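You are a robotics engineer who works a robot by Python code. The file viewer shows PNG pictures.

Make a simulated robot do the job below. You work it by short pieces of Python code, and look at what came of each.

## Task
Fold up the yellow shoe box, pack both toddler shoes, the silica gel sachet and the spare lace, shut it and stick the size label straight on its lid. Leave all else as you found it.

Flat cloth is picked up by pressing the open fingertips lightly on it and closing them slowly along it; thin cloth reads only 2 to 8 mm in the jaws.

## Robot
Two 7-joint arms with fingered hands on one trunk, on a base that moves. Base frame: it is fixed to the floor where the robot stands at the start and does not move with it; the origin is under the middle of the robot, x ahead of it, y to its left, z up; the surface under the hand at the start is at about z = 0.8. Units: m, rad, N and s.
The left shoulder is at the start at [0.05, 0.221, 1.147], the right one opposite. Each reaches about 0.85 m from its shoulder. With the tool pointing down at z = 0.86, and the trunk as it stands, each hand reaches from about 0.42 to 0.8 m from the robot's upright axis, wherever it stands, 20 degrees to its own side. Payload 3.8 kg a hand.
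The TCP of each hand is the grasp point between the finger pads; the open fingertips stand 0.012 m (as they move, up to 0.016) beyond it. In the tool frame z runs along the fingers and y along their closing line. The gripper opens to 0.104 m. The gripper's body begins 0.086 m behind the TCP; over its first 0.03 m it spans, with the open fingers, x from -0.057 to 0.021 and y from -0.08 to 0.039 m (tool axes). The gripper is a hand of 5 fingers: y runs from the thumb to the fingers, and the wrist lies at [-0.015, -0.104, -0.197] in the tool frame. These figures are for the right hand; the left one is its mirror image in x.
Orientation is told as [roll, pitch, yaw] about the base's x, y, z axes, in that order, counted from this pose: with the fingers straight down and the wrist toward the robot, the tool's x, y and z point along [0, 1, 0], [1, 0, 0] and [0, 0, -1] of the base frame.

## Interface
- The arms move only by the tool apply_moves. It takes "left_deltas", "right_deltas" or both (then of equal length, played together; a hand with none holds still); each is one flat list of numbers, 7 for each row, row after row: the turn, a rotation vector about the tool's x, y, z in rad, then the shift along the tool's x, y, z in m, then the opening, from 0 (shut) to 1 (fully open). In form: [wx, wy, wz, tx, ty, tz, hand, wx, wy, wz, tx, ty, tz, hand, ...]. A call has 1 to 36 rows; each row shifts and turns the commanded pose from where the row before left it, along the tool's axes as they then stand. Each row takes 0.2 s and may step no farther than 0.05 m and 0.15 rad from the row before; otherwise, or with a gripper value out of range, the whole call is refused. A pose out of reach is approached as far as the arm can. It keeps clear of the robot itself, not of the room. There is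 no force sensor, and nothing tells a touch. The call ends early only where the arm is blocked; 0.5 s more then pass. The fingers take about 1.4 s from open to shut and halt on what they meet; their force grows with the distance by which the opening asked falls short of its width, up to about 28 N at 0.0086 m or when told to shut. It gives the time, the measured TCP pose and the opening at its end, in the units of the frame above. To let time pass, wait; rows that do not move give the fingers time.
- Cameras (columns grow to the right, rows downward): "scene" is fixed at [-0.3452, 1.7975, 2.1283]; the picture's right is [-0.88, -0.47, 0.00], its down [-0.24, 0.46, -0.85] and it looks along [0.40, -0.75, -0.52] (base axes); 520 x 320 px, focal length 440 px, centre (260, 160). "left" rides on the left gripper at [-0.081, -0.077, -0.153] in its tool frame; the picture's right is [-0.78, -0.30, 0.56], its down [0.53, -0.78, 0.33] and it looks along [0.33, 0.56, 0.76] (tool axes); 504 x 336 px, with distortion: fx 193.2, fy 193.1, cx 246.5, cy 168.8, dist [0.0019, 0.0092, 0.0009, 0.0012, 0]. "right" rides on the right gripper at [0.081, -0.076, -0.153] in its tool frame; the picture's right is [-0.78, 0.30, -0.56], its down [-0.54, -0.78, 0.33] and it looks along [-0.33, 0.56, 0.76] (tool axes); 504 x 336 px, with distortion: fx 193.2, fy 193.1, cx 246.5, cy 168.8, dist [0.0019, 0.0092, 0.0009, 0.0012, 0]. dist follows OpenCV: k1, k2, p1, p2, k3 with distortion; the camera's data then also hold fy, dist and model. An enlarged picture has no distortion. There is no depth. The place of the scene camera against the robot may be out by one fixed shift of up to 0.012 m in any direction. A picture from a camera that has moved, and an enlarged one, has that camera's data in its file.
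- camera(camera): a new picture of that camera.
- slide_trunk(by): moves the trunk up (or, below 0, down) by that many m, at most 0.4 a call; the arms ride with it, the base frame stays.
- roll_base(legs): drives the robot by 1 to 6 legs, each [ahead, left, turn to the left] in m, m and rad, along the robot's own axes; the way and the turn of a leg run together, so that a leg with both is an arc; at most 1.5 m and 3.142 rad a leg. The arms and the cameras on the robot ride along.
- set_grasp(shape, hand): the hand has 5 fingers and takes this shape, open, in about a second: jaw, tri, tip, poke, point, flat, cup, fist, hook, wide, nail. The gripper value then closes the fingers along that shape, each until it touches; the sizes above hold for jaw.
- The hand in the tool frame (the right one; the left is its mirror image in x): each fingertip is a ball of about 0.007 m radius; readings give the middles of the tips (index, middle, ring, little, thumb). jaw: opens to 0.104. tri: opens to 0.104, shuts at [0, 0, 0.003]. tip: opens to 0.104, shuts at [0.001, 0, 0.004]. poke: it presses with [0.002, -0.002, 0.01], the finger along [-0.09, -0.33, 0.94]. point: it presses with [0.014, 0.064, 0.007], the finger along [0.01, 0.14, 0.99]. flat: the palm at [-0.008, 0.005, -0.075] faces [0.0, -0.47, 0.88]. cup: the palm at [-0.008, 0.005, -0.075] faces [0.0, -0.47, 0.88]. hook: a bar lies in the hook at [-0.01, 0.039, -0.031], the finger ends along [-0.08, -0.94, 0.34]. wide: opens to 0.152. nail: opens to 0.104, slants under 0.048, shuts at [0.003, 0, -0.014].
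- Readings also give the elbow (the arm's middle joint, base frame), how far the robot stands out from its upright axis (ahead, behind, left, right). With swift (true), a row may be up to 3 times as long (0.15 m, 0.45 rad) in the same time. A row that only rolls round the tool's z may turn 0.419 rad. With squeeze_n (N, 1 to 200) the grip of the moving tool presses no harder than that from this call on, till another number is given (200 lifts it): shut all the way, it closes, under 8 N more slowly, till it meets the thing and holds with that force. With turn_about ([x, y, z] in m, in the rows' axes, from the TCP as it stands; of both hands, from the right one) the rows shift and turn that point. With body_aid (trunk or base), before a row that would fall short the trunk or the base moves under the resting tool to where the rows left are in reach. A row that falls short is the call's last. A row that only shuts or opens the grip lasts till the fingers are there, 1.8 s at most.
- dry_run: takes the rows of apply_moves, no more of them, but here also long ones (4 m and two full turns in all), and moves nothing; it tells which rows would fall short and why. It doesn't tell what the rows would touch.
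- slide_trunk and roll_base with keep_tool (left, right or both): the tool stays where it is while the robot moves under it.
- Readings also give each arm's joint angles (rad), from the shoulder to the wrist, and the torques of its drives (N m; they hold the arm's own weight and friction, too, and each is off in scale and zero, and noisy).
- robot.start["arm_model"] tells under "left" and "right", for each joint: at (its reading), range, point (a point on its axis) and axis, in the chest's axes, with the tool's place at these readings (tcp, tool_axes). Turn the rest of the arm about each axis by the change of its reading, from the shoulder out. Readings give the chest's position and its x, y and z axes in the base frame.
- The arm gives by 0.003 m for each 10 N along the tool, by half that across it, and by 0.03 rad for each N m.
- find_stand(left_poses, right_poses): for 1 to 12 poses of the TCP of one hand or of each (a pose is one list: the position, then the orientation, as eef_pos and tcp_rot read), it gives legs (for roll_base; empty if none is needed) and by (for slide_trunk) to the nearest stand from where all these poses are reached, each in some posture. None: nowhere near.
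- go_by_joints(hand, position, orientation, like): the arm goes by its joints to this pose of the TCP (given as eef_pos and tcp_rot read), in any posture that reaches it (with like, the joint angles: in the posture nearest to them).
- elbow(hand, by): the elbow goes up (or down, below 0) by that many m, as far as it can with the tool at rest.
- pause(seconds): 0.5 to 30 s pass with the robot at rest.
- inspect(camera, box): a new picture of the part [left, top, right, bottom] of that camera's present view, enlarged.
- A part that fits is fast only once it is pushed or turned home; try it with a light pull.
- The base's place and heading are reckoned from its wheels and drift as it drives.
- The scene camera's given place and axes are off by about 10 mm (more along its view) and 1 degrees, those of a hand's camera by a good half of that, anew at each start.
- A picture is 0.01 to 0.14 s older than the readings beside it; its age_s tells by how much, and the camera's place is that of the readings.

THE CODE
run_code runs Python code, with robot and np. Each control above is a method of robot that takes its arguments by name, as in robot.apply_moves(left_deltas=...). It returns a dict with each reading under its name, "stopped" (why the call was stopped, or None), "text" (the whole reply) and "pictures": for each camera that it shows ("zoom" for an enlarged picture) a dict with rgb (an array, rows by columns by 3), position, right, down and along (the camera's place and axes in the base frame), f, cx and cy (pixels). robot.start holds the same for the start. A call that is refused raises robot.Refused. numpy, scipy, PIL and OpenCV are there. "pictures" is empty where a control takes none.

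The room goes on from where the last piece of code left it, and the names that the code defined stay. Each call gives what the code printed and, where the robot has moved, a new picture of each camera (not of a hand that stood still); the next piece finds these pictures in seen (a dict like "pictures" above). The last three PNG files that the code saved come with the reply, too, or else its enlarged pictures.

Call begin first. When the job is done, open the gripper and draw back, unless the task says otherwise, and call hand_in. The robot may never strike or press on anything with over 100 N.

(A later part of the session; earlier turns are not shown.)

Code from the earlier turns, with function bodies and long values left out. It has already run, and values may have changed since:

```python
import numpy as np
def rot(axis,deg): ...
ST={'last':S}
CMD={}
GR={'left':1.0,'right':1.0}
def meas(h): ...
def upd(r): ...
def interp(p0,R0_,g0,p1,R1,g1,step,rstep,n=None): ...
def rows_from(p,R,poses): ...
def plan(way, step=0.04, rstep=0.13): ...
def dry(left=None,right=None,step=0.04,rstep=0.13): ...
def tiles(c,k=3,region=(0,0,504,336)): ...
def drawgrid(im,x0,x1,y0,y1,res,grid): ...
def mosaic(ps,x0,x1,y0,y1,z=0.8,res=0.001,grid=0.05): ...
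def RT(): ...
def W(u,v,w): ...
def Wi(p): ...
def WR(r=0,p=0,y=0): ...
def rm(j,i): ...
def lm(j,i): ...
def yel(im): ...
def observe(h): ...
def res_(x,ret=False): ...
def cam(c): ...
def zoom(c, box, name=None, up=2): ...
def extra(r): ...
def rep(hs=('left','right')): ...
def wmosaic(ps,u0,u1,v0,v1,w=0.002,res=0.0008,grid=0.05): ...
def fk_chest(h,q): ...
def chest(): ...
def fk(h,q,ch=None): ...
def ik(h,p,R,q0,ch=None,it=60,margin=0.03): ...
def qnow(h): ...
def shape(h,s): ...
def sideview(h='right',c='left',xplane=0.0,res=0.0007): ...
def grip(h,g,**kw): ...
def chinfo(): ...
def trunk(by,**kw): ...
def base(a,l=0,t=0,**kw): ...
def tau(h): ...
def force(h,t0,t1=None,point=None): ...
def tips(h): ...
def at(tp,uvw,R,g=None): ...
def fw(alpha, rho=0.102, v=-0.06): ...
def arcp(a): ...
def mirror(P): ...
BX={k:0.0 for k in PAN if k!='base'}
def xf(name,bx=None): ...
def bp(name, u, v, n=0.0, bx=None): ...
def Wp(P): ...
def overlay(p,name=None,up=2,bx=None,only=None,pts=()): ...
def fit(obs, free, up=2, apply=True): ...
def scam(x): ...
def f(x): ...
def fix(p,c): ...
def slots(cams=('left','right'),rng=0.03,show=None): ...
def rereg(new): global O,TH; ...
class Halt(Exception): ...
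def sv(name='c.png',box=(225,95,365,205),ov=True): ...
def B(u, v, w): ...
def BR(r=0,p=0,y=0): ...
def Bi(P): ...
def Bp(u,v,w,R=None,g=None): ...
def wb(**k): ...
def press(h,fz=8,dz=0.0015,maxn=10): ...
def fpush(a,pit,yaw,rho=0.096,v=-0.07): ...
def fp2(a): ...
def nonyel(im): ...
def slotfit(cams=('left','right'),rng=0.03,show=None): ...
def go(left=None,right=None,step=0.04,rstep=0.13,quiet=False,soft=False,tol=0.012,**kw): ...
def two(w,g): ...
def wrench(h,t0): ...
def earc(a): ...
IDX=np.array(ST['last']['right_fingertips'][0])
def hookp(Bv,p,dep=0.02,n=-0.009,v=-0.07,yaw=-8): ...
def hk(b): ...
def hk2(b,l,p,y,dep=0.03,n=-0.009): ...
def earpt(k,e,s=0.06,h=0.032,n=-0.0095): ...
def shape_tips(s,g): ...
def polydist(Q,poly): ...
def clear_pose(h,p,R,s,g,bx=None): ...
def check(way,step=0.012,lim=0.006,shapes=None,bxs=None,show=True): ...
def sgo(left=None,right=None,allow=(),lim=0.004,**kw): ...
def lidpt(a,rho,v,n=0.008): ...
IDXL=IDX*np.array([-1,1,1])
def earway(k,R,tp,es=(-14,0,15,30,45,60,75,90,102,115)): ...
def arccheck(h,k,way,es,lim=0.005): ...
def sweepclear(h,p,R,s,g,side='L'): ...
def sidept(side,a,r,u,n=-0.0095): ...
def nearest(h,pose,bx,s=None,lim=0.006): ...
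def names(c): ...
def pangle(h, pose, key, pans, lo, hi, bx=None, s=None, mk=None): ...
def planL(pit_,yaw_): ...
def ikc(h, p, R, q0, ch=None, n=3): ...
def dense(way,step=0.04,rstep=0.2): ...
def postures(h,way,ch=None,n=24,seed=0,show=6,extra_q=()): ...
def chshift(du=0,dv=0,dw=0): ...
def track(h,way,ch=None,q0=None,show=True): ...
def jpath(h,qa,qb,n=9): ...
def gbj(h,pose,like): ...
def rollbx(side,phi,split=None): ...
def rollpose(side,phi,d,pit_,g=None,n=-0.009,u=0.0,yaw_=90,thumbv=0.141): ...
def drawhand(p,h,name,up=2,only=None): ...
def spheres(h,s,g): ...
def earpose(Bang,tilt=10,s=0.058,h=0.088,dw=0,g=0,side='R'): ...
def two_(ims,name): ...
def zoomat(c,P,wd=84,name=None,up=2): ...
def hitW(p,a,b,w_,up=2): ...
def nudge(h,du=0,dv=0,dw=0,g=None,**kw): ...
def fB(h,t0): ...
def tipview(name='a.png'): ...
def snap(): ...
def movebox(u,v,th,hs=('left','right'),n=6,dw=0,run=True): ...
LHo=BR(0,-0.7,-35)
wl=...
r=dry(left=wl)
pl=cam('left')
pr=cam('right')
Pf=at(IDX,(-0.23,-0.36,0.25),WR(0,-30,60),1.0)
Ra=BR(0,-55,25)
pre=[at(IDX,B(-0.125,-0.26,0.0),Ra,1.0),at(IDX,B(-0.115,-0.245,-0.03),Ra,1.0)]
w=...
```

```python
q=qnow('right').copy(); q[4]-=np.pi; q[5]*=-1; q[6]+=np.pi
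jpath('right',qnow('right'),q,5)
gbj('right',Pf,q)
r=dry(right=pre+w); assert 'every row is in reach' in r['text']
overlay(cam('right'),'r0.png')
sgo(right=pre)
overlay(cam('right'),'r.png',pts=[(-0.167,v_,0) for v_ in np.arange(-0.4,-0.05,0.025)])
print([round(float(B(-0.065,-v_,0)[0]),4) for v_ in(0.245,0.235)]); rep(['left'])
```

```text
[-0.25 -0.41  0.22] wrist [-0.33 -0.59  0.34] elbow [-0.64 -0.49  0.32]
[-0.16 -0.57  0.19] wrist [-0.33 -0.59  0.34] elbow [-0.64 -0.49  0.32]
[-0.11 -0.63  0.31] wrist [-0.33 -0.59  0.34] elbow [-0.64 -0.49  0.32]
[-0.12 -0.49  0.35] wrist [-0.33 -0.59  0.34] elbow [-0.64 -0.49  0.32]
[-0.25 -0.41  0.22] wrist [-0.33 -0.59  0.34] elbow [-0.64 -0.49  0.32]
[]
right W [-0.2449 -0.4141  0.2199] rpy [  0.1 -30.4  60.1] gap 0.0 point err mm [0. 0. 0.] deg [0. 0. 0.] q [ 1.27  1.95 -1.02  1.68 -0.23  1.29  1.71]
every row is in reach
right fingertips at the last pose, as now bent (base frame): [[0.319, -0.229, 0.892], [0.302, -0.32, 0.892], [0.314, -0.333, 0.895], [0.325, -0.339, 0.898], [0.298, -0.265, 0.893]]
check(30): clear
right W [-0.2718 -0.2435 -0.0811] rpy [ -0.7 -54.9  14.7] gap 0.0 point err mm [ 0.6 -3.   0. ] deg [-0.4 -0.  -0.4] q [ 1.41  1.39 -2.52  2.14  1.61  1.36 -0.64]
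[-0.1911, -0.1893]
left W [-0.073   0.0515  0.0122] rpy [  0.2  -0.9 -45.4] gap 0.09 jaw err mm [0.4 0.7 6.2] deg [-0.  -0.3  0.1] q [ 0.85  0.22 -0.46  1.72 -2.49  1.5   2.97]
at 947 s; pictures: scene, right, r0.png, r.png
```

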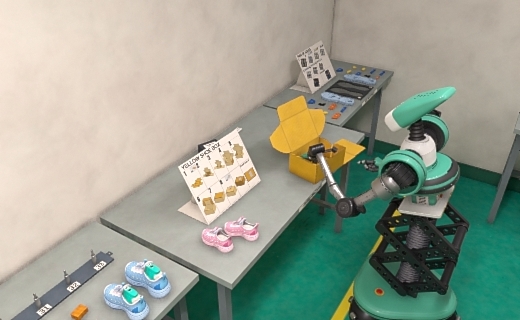

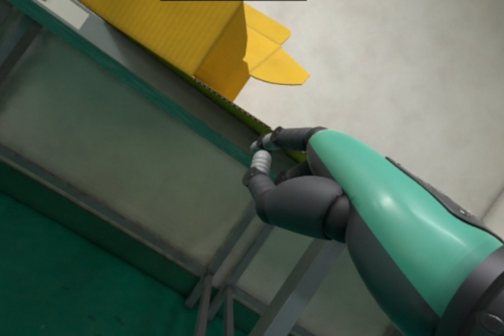

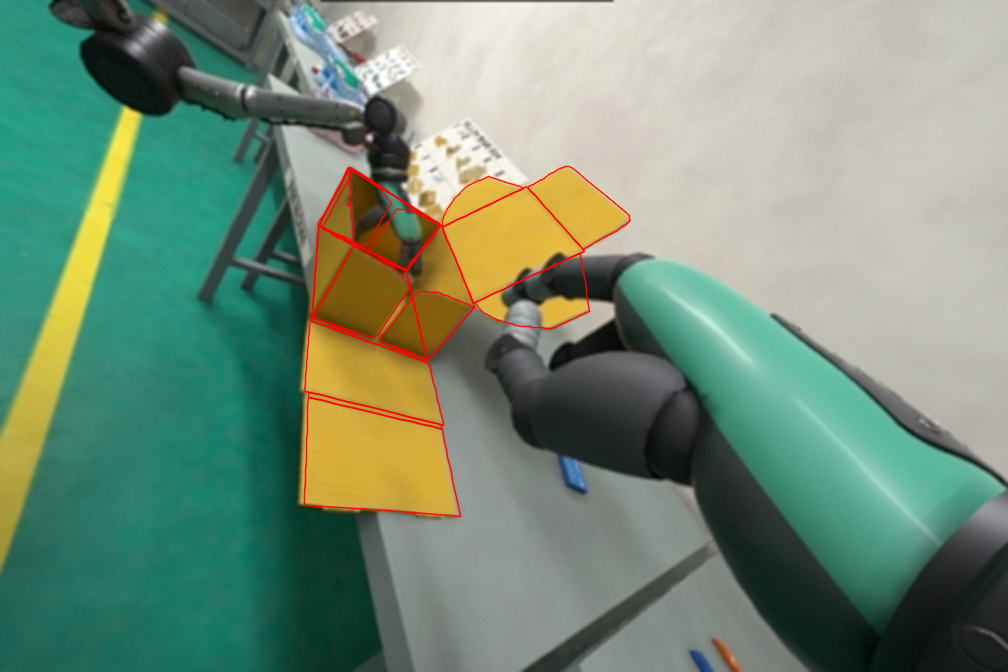

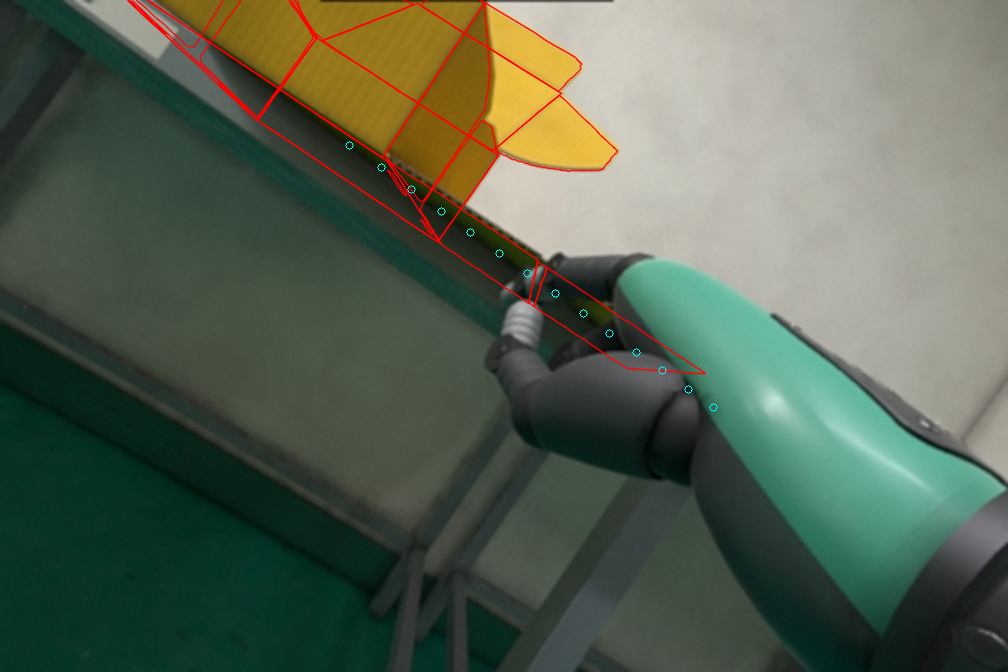

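```python
go(right=w[:6],step=0.012)
BX['sR']=56; overlay(cam('right'),'r0.png')
go(right=w[6:],step=0.012,rstep=0.08)
BX['sR']=90
overlay(cam('right'),'r.png'); overlay(cam('left'),'l.png');
```

```text
right W [-0.1947 -0.2027  0.0223] rpy [ -0.7 -54.9  14.8] gap 0.0959 point err mm [-1.1 -3.5 -1.6] deg [-0.4  0.  -0.3] q [ 1.41  1.53 -2.08  2.4   1.92  0.99 -0.87]
right W [-0.1128 -0.1874  0.0514] rpy [ -0.1 -39.9  69.2] gap 0.0001 point err mm [-0.5 -2.1 -3.7] deg [-0.1 -0.  -0.3] q [ 1.64  1.29 -1.74  1.68 -0.09  0.78  1.34]
at 954 s; pictures: scene, right, r0.png, r.png, l.png
```

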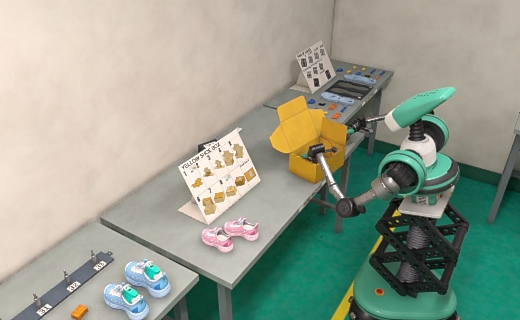

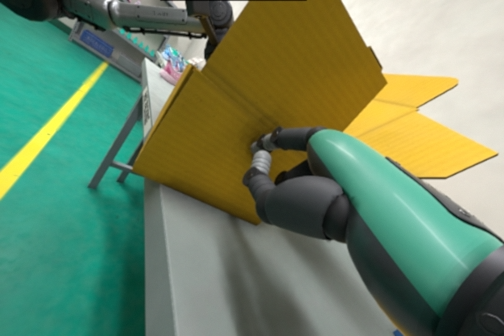

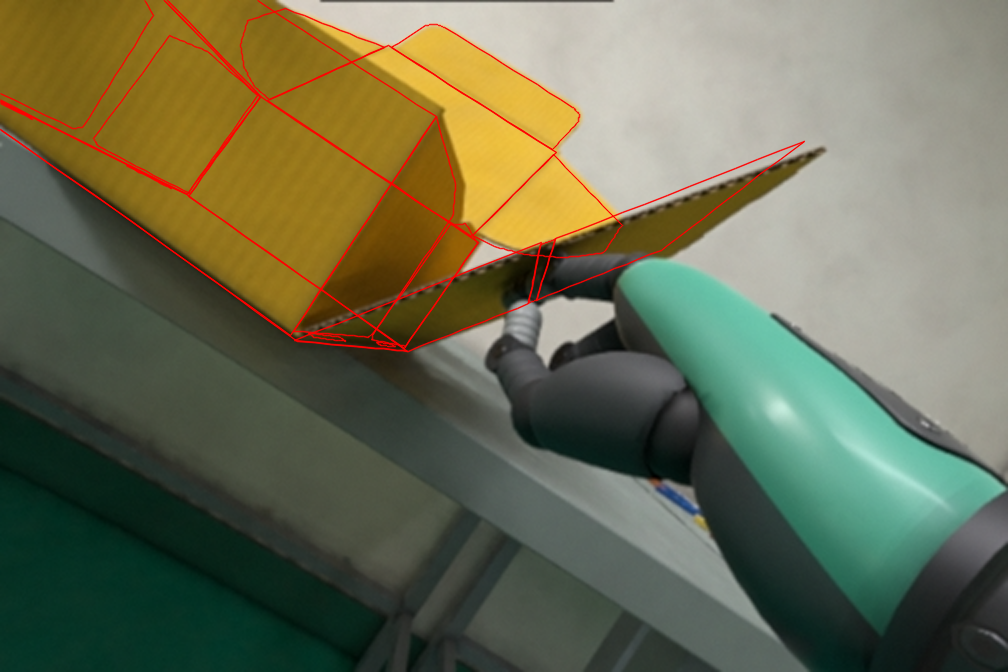

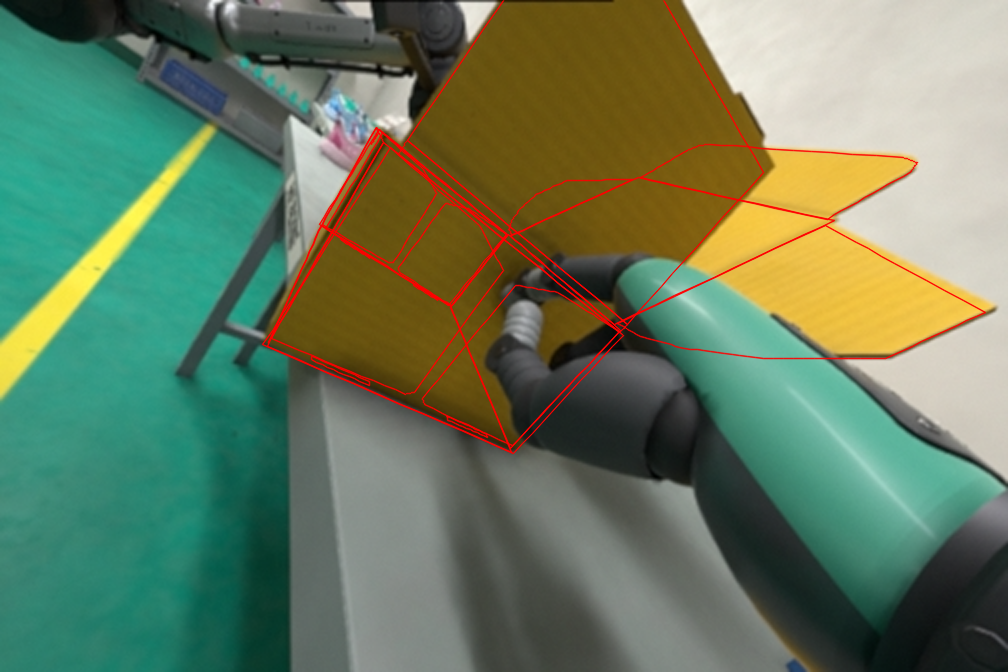

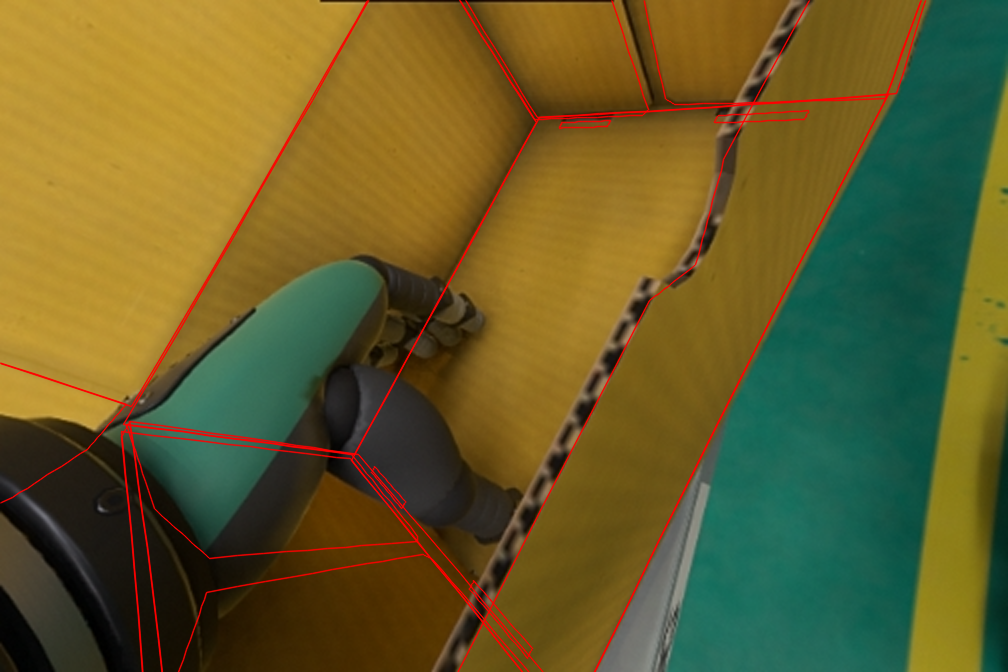

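```python
nudge('right',dv=0.002); upd(robot.pause(seconds=30))
BX['F']=88
prof=[(0,0.065,-35,0.8),(20,0.062,-30,0.8),(40,0.06,-22,0.8),(60,0.06,-14,0.8),(75,0.06,-7,0.8),(90,0.06,0,0.75),(105,0.058,0,None),(120,0.056,0,None),(135,0.052,0,None),(150,0.044,0,None),(165,0.039,0,None),(175,0.037,0,None)]
wroll=[rollpose('R',*x,thumbv=0.144 if x[0]<=120 else 0.141) for x in prof]
for x,p_ in zip(prof,wroll):
    print(x[0],'g %.2f'%p_[2],Bi(Wi(p_[0])).round(3),[y for y in nearest('right',p_,rollbx('R',x[0]),'jaw') if y[1]!='iR' or y[0] not in('idx','mid','ring')])
check(dict(right=wroll),shapes={'right':'jaw'},bxs=lambda s:wb(sR=90,rR=90,iR=90)); dry(right=wroll)
print(sweepclear('left',*meas('left'),'jaw',0.88,'R'))
```

```text
0 g 0.80 [-0.011 -0.18   0.162] []
20 g 0.80 [-0.011 -0.158  0.162] []
40 g 0.80 [-0.011 -0.139  0.158] []
60 g 0.80 [-0.011 -0.124  0.148] []
75 g 0.80 [-0.011 -0.115  0.139] []
90 g 0.75 [-0.011 -0.108  0.128] []
105 g 0.63 [-0.011 -0.103  0.113] [('thumb', 'sR', 5), ('thumb', 'rR', 6)]
120 g 0.58 [-0.011 -0.106  0.099] [('thumb', 'sR', 5)]
135 g 0.45 [-0.011 -0.109  0.089] [('thumb', 'eFR', 4), ('thumb', 'sR', 2)]
150 g 0.32 [-0.011 -0.116  0.085] [('thumb', 'eFR', 4), ('thumb', 'sR', 2)]
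165 g 0.22 [-0.011 -0.122  0.084] [('thumb', 'eFR', 4), ('thumb', 'sR', 2)]
175 g 0.16 [-0.011 -0.125  0.083] [('thumb', 'eFR', 4), ('ring', 'eBR', 5), ('mid', 'eBR', 6), ('thumb', 'sR', 2), ('lit', 'iR', 4)]
check(28): r idx-eBR 6@0; r idx-sR 0@1; r mid-sR 3@1; r idx-rR 1@2; r mid-rR 3@2; r thumb-rR 6@21; r thumb-sR 2@27; r thumb-eFR 4@27; r ring-eBR 5@27; r mid-eBR 6@27; r ring-iR 3@27; r idx-iR 3@27; r mid-iR 3@27; r lit-iR 5@27
every row is in reach
right fingertips at the last pose, as now bent (base frame): [[0.314, -0.148, 0.879], [0.319, -0.221, 0.937], [0.334, -0.228, 0.943], [0.346, -0.23, 0.947], [0.302, -0.178, 0.907]]
(30, ((np.str_('idx'), 'iR'), 105))
at 985 s; pictures: scene, right
```

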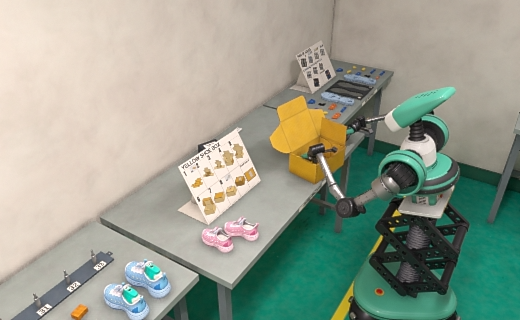

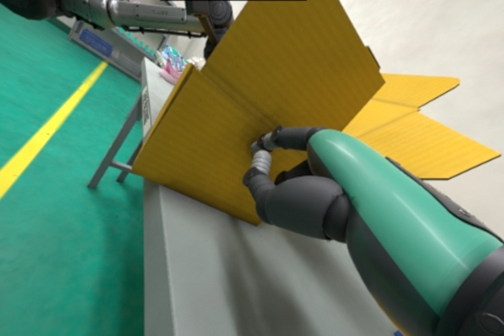

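```python
go(right=[at(IDX,B(0.0,-0.17,0.095),BR(0,-40,85),1.0),at(IDX,B(0.0,-0.26,0.13),BR(0,-35,90),1.0)],step=0.015,quiet=True)
shape('right','jaw'); BX['sR']=63
TR=[-0.011,0.007+0.052*0.8,0.004]
sgo(right=[at(TR,B(0,-0.26,0.16),BR(0,-35,90),0.8),at(TR,B(0,-0.235,0.165),BR(0,-35,90),0.8)],squeeze_n=200)
go(right=[at(TR,B(0,-0.18,0.18),BR(0,-35,90),0.8)]+wroll[:6],step=0.01,rstep=0.06)
BX.update(sR=90,rR=90,iR=0)
overlay(cam('right'),'r.png'); overlay(cam('left'),'l.png'); zoomat('right',B(-0.08,-0.12,0.115),70,'a.png'); rep()
```

```text
check(8): clear
right W [-0.1444 -0.2707  0.1381] rpy [ -0.2 -34.5  79.4] gap 0.0838 jaw err mm [-0.5 -1.8 -2.3] deg [-0.5 -0.1 -0.2] q [ 1.79  1.39 -1.63  1.55 -0.32  1.22  1.61]
right W [-0.1133 -0.1043  0.1247] rpy [-0.1  0.3 79.3] gap 0.0774 jaw err mm [-0.3 -1.7 -3.3] deg [-0.3 -0.  -0.2] q [ 2.17  0.87 -1.88  1.67 -0.92  1.02  2.38]
left W [-0.0724  0.0515  0.0131] rpy [  0.3  -1.  -45.4] gap 0.0901 jaw err mm [1.  0.8 7.1] deg [-0.  -0.4  0.1] q [ 0.86  0.22 -0.46  1.72 -2.49  1.5   2.97]
right W [-0.1133 -0.1043  0.1247] rpy [-0.1  0.3 79.3] gap 0.0774 jaw err mm [-0.3 -1.7 -3.3] deg [-0.3 -0.  -0.2] q [ 2.17  0.87 -1.88  1.67 -0.92  1.02  2.38]
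at 995 s; pictures: scene, right, r.png, l.png, a.png
```

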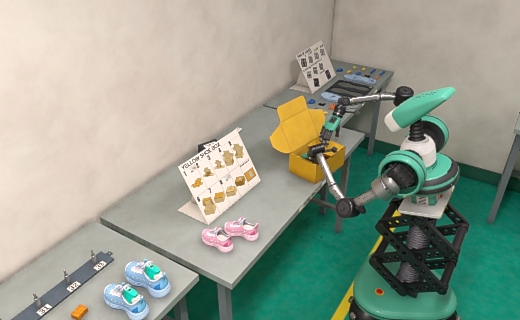

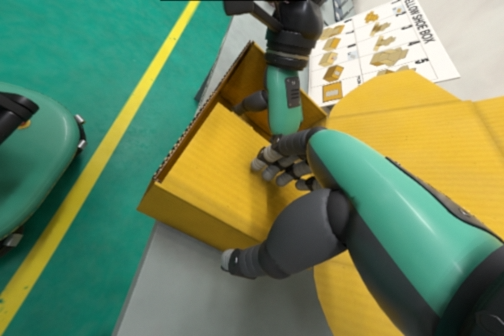

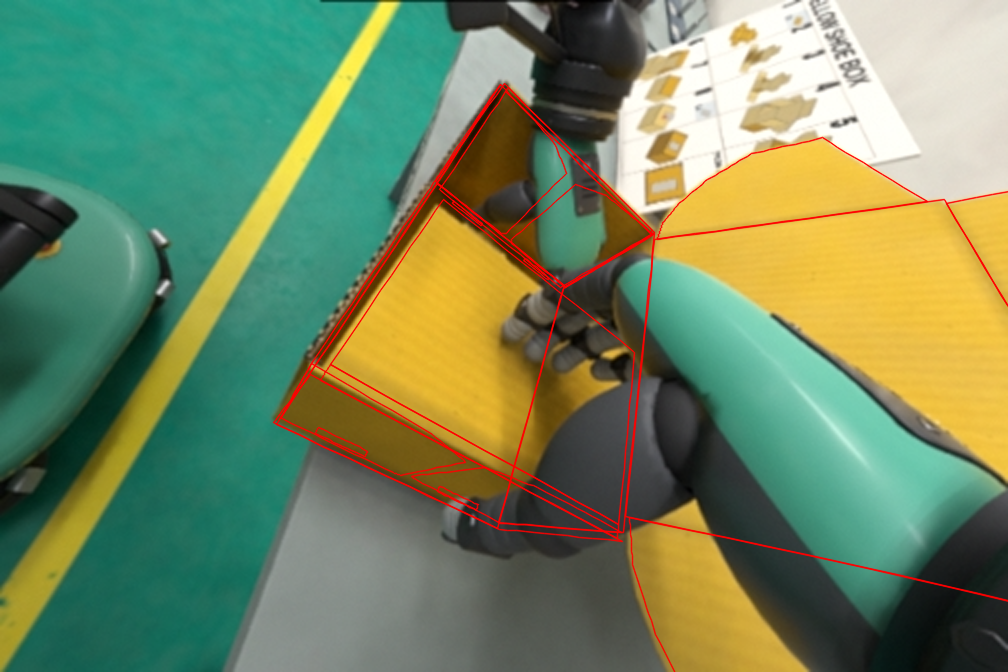

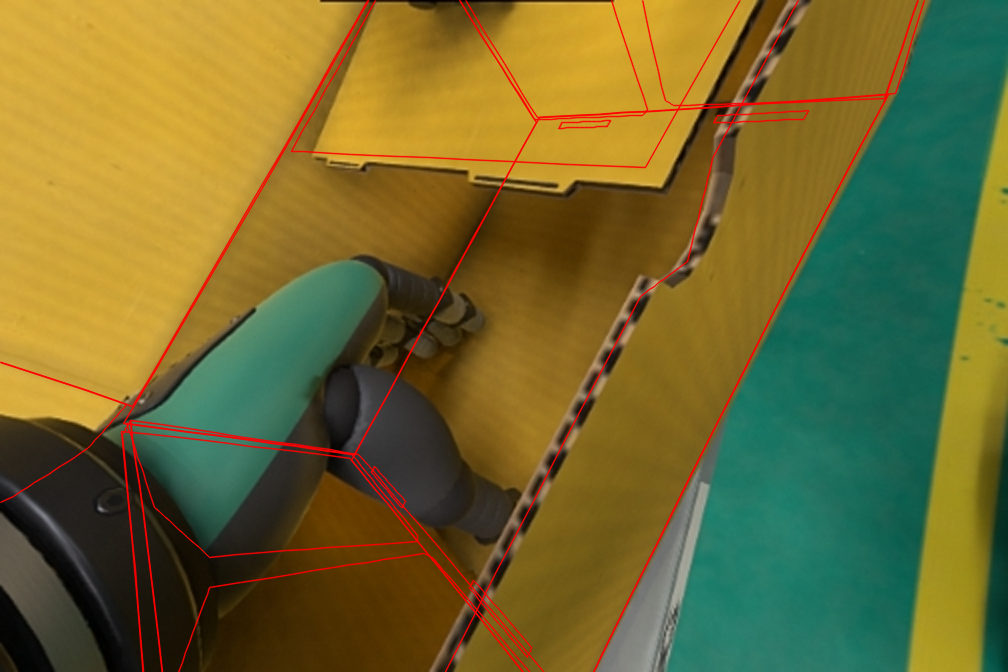

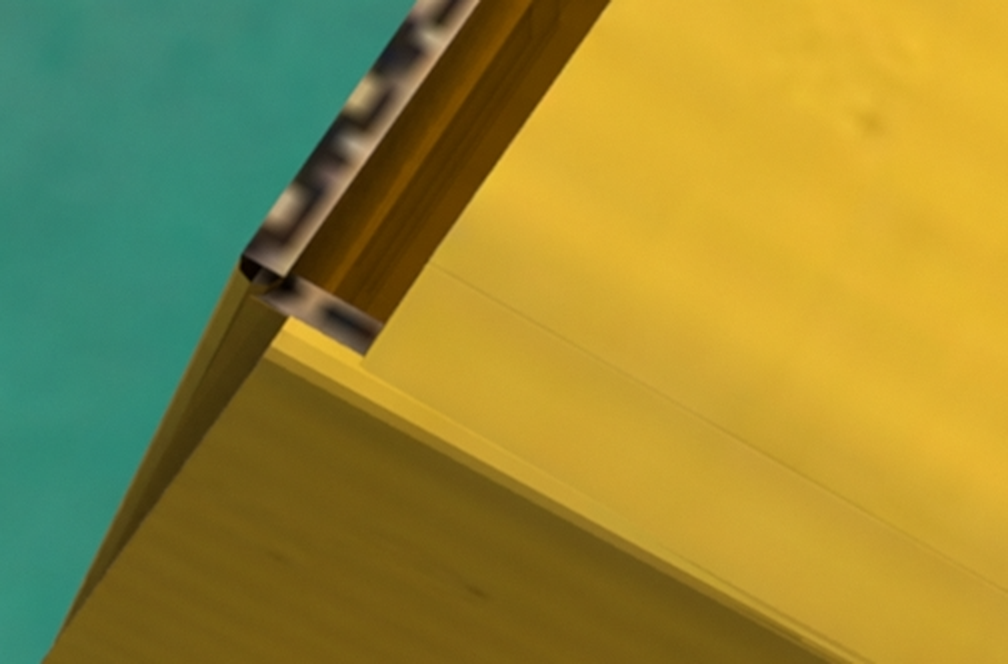

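```python
t0R=tau('right')
for x,p_ in list(zip(prof,wroll))[6:]:
    go(right=(p_[0]+np.array([0,0,0.003]),p_[1],p_[2]),step=0.005,quiet=True,tol=0.009,squeeze_n=20)
    F=fB('right',t0R); gap=ST['last']['right_finger_gap']
    print(x[0],round(p_[2],2),F,gap,Bi(tips('right'))[[0,4]].round(3).tolist())
    if np.linalg.norm(F)>10 or gap>p_[2]*0.104+0.025: break
BX.update(sR=90,rR=90,iR=85)
zoom('left',(250,15,370,95),'l.png'); zoomat('right',B(-0.06,-0.12,0.11),130,'a.png');
```

```text
105 0.63 [ 0.1  0.3 -0.3] 0.0679 [[-0.018, -0.063, 0.108], [-0.012, -0.148, 0.111]]
120 0.58 [ 0.6  1.1 -0.8] 0.0613 [[-0.017, -0.07, 0.093], [-0.012, -0.146, 0.095]]
135 0.45 [ 1.5  0.7 -0.1] 0.041 [[-0.016, -0.084, 0.085], [-0.011, -0.137, 0.085]]
150 0.32 [ 0.7  3.5 -1.7] 0.0375 [[-0.017, -0.091, 0.082], [-0.011, -0.138, 0.085]]
165 0.22 [ 0.2  4.2 -2. ] 0.0318 [[-0.017, -0.098, 0.079], [-0.013, -0.14, 0.082]]
175 0.16 [ 0.7  4.1 -3.3] 0.0279 [[-0.017, -0.103, 0.079], [-0.012, -0.137, 0.081]]
at 1002 s; pictures: scene, right, l.png, a.png
```

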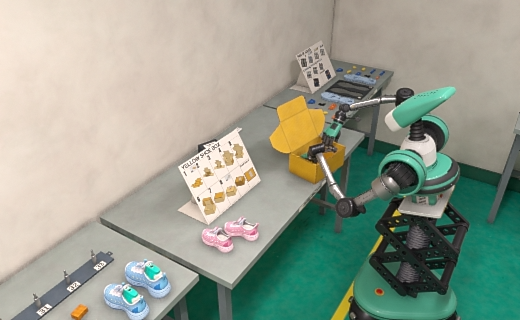

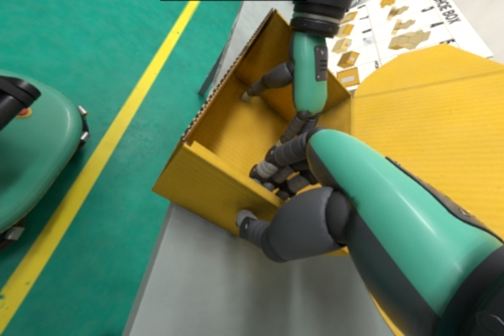

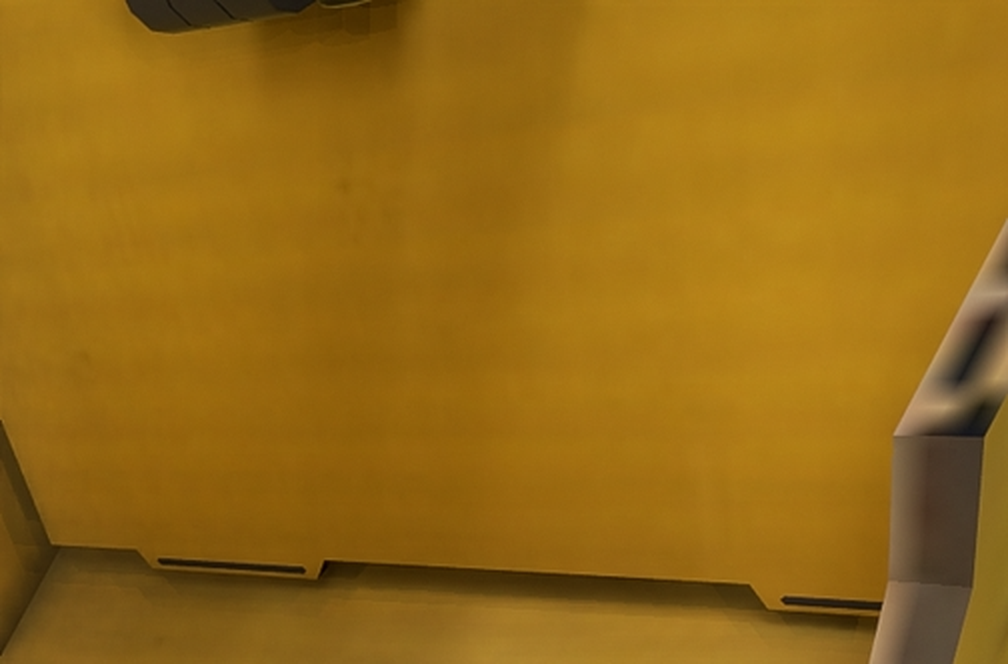

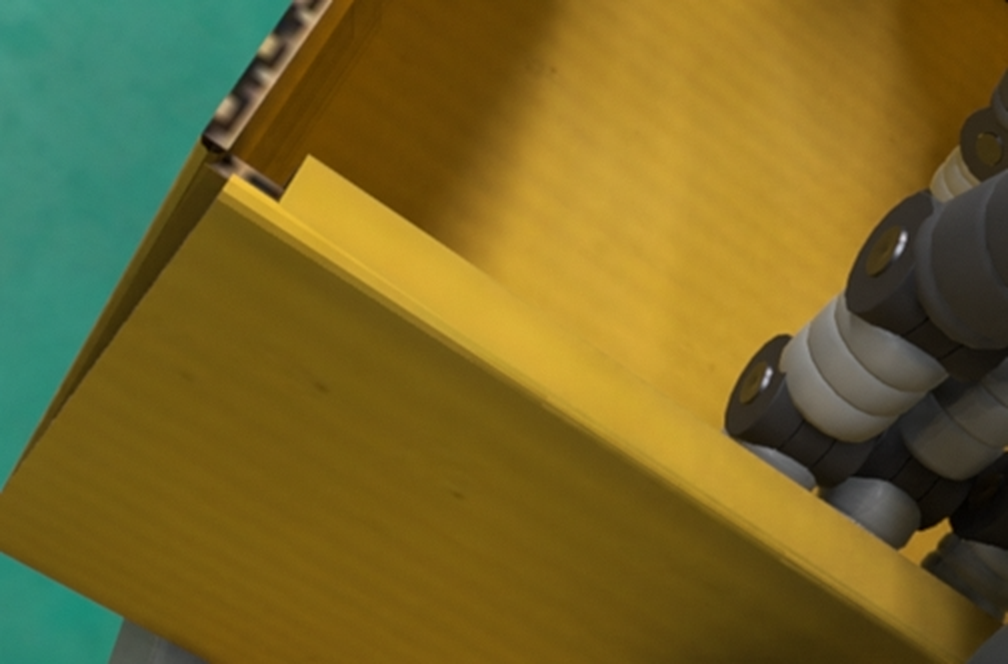

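```python
go(right=Bp(-0.011,-0.124,0.082,BR(0,0,90),0.1),quiet=True)
r=grip('right',0,squeeze_n=28); r=grip('right',0); print(r['right_finger_gap'],fB('right',t0R),Bi(tips('right')).round(3).tolist())
upd(robot.pause(seconds=2))
zoom('left',(255,25,365,85),'l.png');
```

```text
0.0187 [-1.3  1.5  3.6] [[-0.016, -0.107, 0.078], [0.0, -0.108, 0.078], [0.018, -0.107, 0.082], [0.032, -0.11, 0.094], [-0.011, -0.136, 0.081]]
at 1006 s; pictures: scene, right, l.png
```

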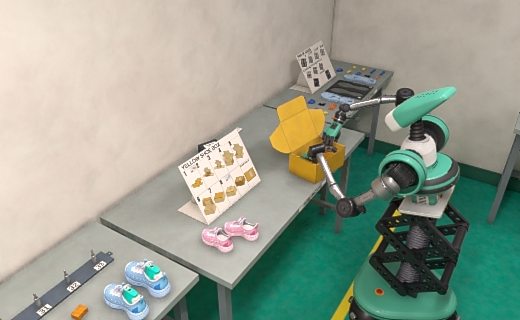

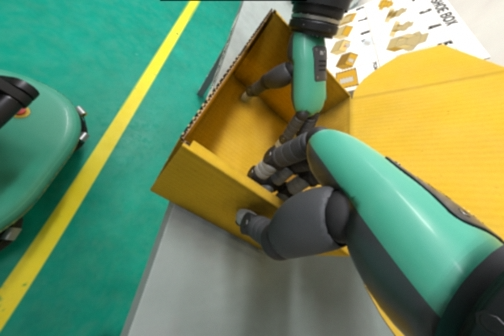

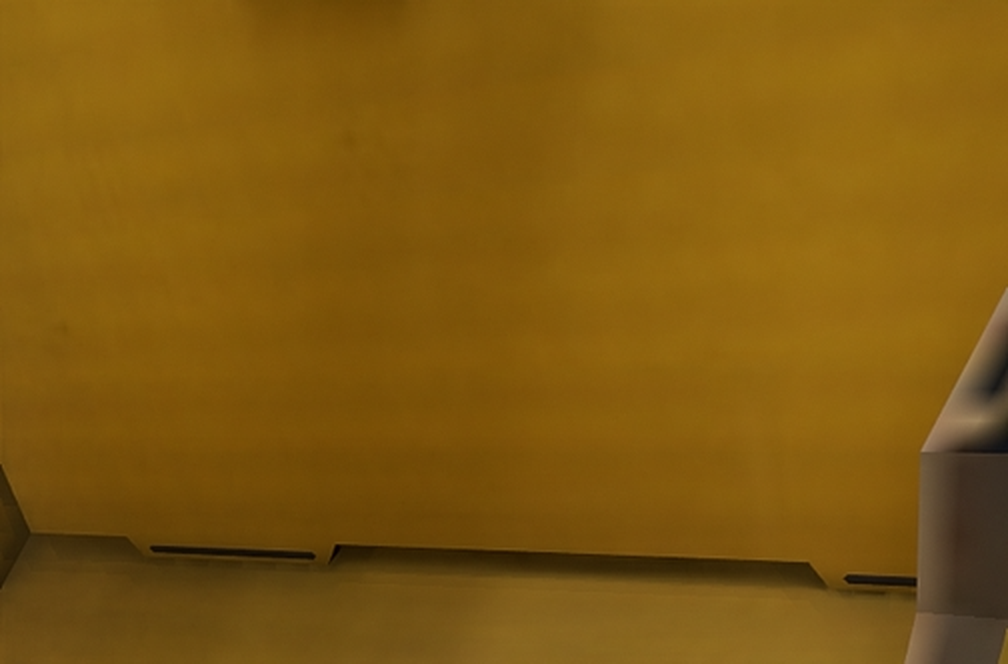

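```python
for k in range(3):
    r=upd(robot.pause(seconds=5)); print(r['right_finger_gap'],Bi(tips('right'))[[0,1,4],1].round(4))
zoom('left',(255,25,365,85),'l.png');
```

```text
0.0173 [-0.1092 -0.1086 -0.1371]
0.0173 [-0.1093 -0.1087 -0.1372]
0.0167 [-0.1092 -0.1086 -0.1371]
at 1021 s; pictures: scene, l.png
```

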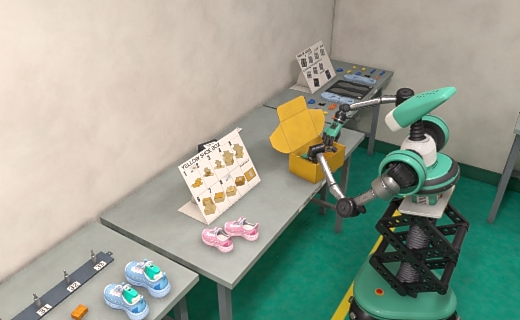

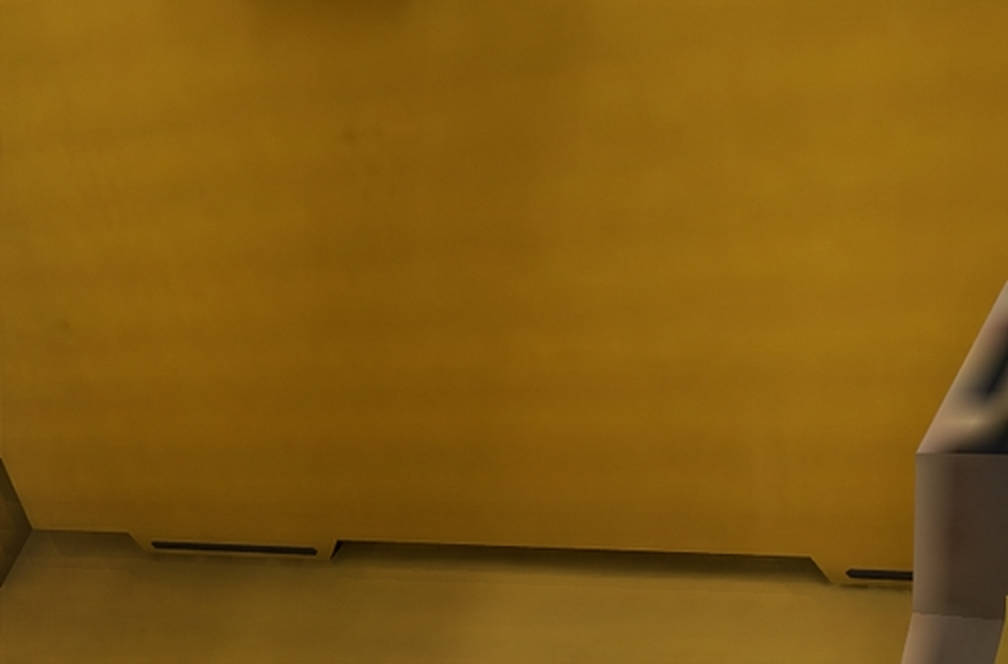

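```python
nudge('right',dw=-0.003); print(fB('right',t0R))
BX.update(sR=90,rR=92,iR=78)
go(left=Bp(0,0.05,0.03,LHo,0.88),quiet=True,squeeze_n=200)
sgo(left=[Bp(0,0.055,0.13,LHo,0.88),Bp(-0.01,0.06,0.18,BR(0,-10,-85),0.8)])
shape('left','point')
Rl=BR(0,-10,-90)
w1=[at(IDXL,B(-0.03,-0.02,0.16),Rl,1.0),at(IDXL,B(-0.03,-0.05,0.05),Rl,1.0),at(IDXL,B(-0.03,-0.085,0.022),Rl,1.0)]
check(dict(left=w1+[at(IDXL,B(-0.03,-0.115,0.022),Rl,1.0)])); r=dry(left=w1+[at(IDXL,B(-0.03,-0.12,0.022),Rl,1.0)])
assert 'every row is in reach' in r['text']
sgo(left=w1)
overlay(cam('left'),'l.png'); rep()
```

```text
[-1.5 -2.3  9.3]
check(21): clear
left W [-0.081   0.0636  0.1802] rpy [ -0.1 -10.  -95.5] gap 0.082 jaw err mm [0.4 1.2 0.2] deg [-0.   0.1  0. ] q [ 1.36  0.27 -0.46  1.29 -1.67  1.8   2.28]
check(20): l idx-iR -9@18; l idx-eFR 2@19; l idx-sR 5@19; hands - 6@19
every row is in reach
left fingertips at the last pose, as now bent (base frame): [[0.295, -0.202, 0.824], [0.338, -0.13, 0.865], [0.353, -0.13, 0.869], [0.364, -0.132, 0.87], [0.299, -0.167, 0.845]]
check(17): clear
left W [-0.1023 -0.0166  0.0129] rpy [   0.   -10.1 -100.3] gap 0.0961 point err mm [0.6 1.4 1.1] deg [-0.1  0.   0.2] q [ 1.12  0.21 -0.67  1.29 -1.74  1.52  2.09]
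left W [-0.1023 -0.0166  0.0129] rpy [   0.   -10.1 -100.3] gap 0.0961 point err mm [0.6 1.4 1.1] deg [-0.1  0.   0.2] q [ 1.12  0.21 -0.67  1.29 -1.74  1.52  2.09]
right W [-0.1145 -0.1191  0.083 ] rpy [-0.3 -0.3 79.4] gap 0.0167 jaw err mm [ 1.5 -0.8  4. ] deg [ 0.2 -0.4 -0.1] q [ 2.12  0.91 -1.94  1.69 -0.93  0.94  2.3 ]
at 1029 s; pictures: scene, left, l.png
```

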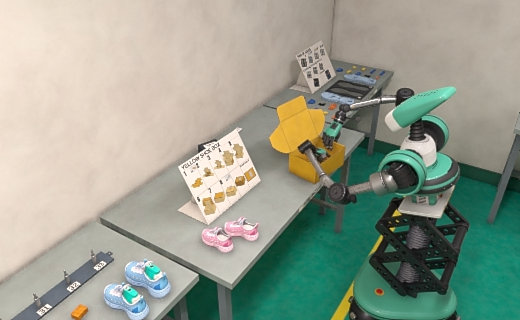

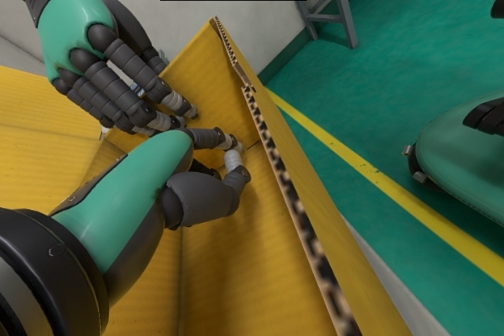

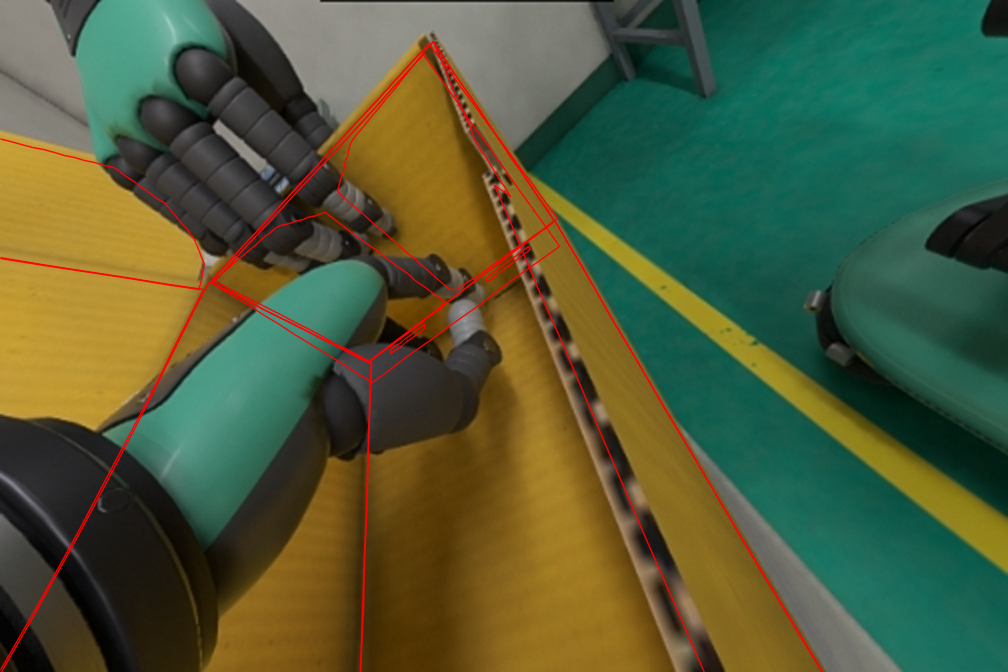

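```python
t0L=tau('left')
for i in range(13):
    nudge('left',dv=-0.004); F=fB('left',t0L); gap=ST['last']['right_finger_gap']
    print(F,Bi(tips('left'))[0].round(4),gap,fB('right',t0R))
    if F[1]>16 or Bi(tips('left'))[0][1]<-0.1155: break
zoomat('left',B(-0.046,-0.12,0.005),70,'a.png');
```

```text
[ 0.4 -0.3 -0.5] [-0.029  -0.0868  0.0219] 0.0167 [-2.2 -0.6 10.1]
[-0.6  2.3  2.2] [-0.0305 -0.0899  0.0235] 0.0167 [-2.2 -0.8  9.9]
[0.1 5.8 3.8] [-0.0279 -0.0917  0.0234] 0.0167 [-1.5 -2.1  9.8]
[-0.2  8.1  4.2] [-0.0286 -0.0928  0.0228] 0.0167 [-0.9 -3.7  9.9]
[0.3 9.3 3.4] [-0.0285 -0.0981  0.0237] 0.016 [-0.4 -4.8  9.6]
[ 0.6 10.1  2.7] [-0.0295 -0.1027  0.0237] 0.0153 [-0.8 -6.7 10.4]
[1.  9.7 1.3] [-0.03   -0.1067  0.0244] 0.0152 [-0.9 -7.   8.7]
[ 1.1  8.2 -1.1] [-0.0293 -0.1122  0.0225] 0.0151 [-0.1 -8.1  5.9]
[ 1.1 10.2  2.6] [-0.029  -0.1131  0.0221] 0.0114 [  0.8 -10.    8.1]
[ 1.  13.6  4.5] [-0.0294 -0.1151  0.0214] 0.0114 [  1.5 -10.6   7.9]
[ 0.2 17.1  6.5] [-0.027  -0.1162  0.0227] 0.0107 [  1.7 -11.4   7.3]
at 1037 s; pictures: scene, right, left, a.png
```

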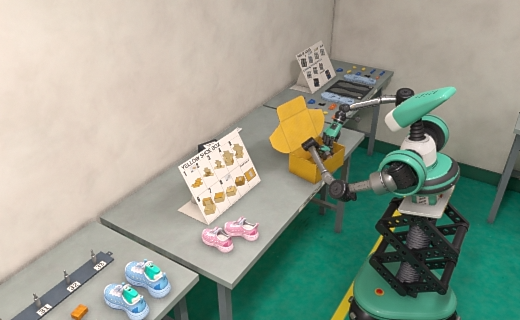

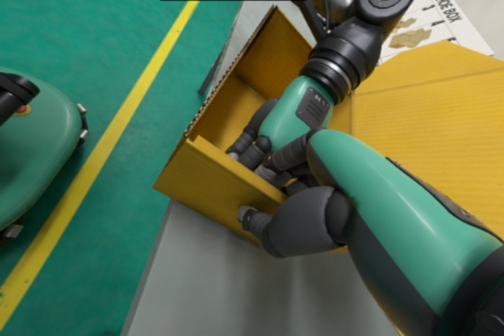

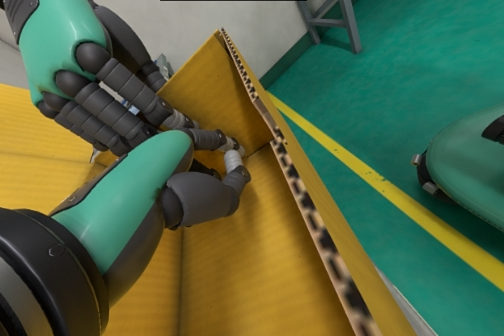

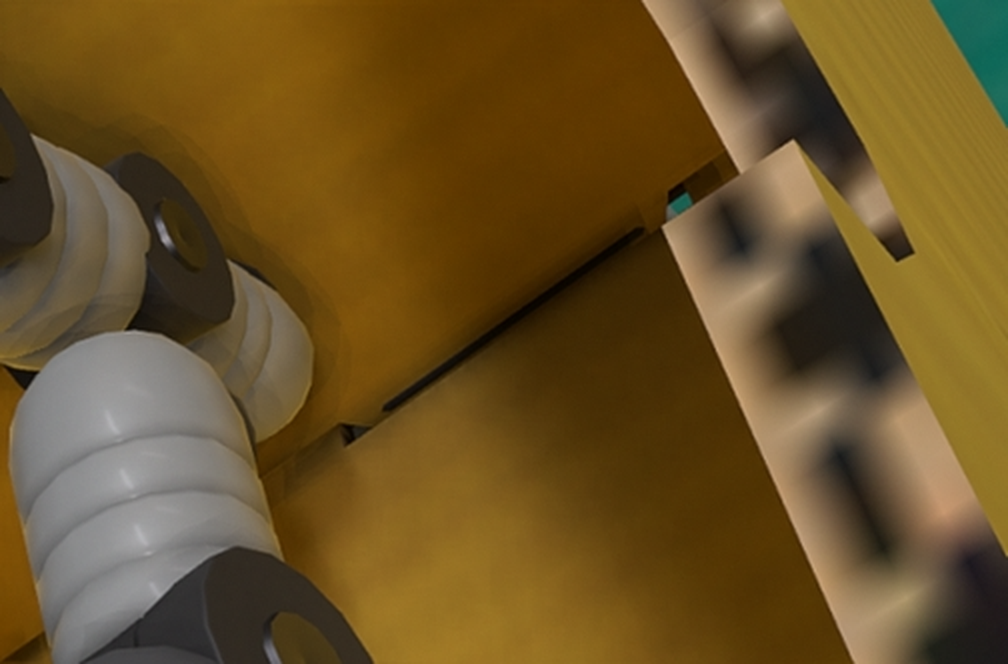

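```python
BX.update(sR=90,rR=90,iR=90)
upd(robot.pause(seconds=3))
nudge('left',dv=0.05,step=0.012)
sgo(left=[at(IDXL,B(-0.02,-0.04,0.08),Rl,1.0),at(IDXL,B(0.01,0.0,0.16),BR(0,-5,-80),1.0)])
z0=zoomat('left',B(0,-0.12,0.01),110)
nudge('right',dw=0.003); grip('right',0.45,squeeze_n=200); upd(robot.pause(seconds=2))
z1=zoomat('left',B(0,-0.12,0.01),110); two_([z0['rgb'],z1['rgb']],'a.png')
zoomat('right',B(0,0.12,0.01),110,'b.png');
```

```text
check(15): clear
left W [-0.0573  0.0631  0.1535] rpy [ -0.1  -5.  -90.6] gap 0.0003 point err mm [ 1.4  0.8 -1.7] deg [ 0.   0.1 -0.1] q [ 1.41  0.31 -0.61  1.23 -1.68  1.69  2.3 ]
at 1049 s; pictures: scene, right, left, a.png, b.png
```

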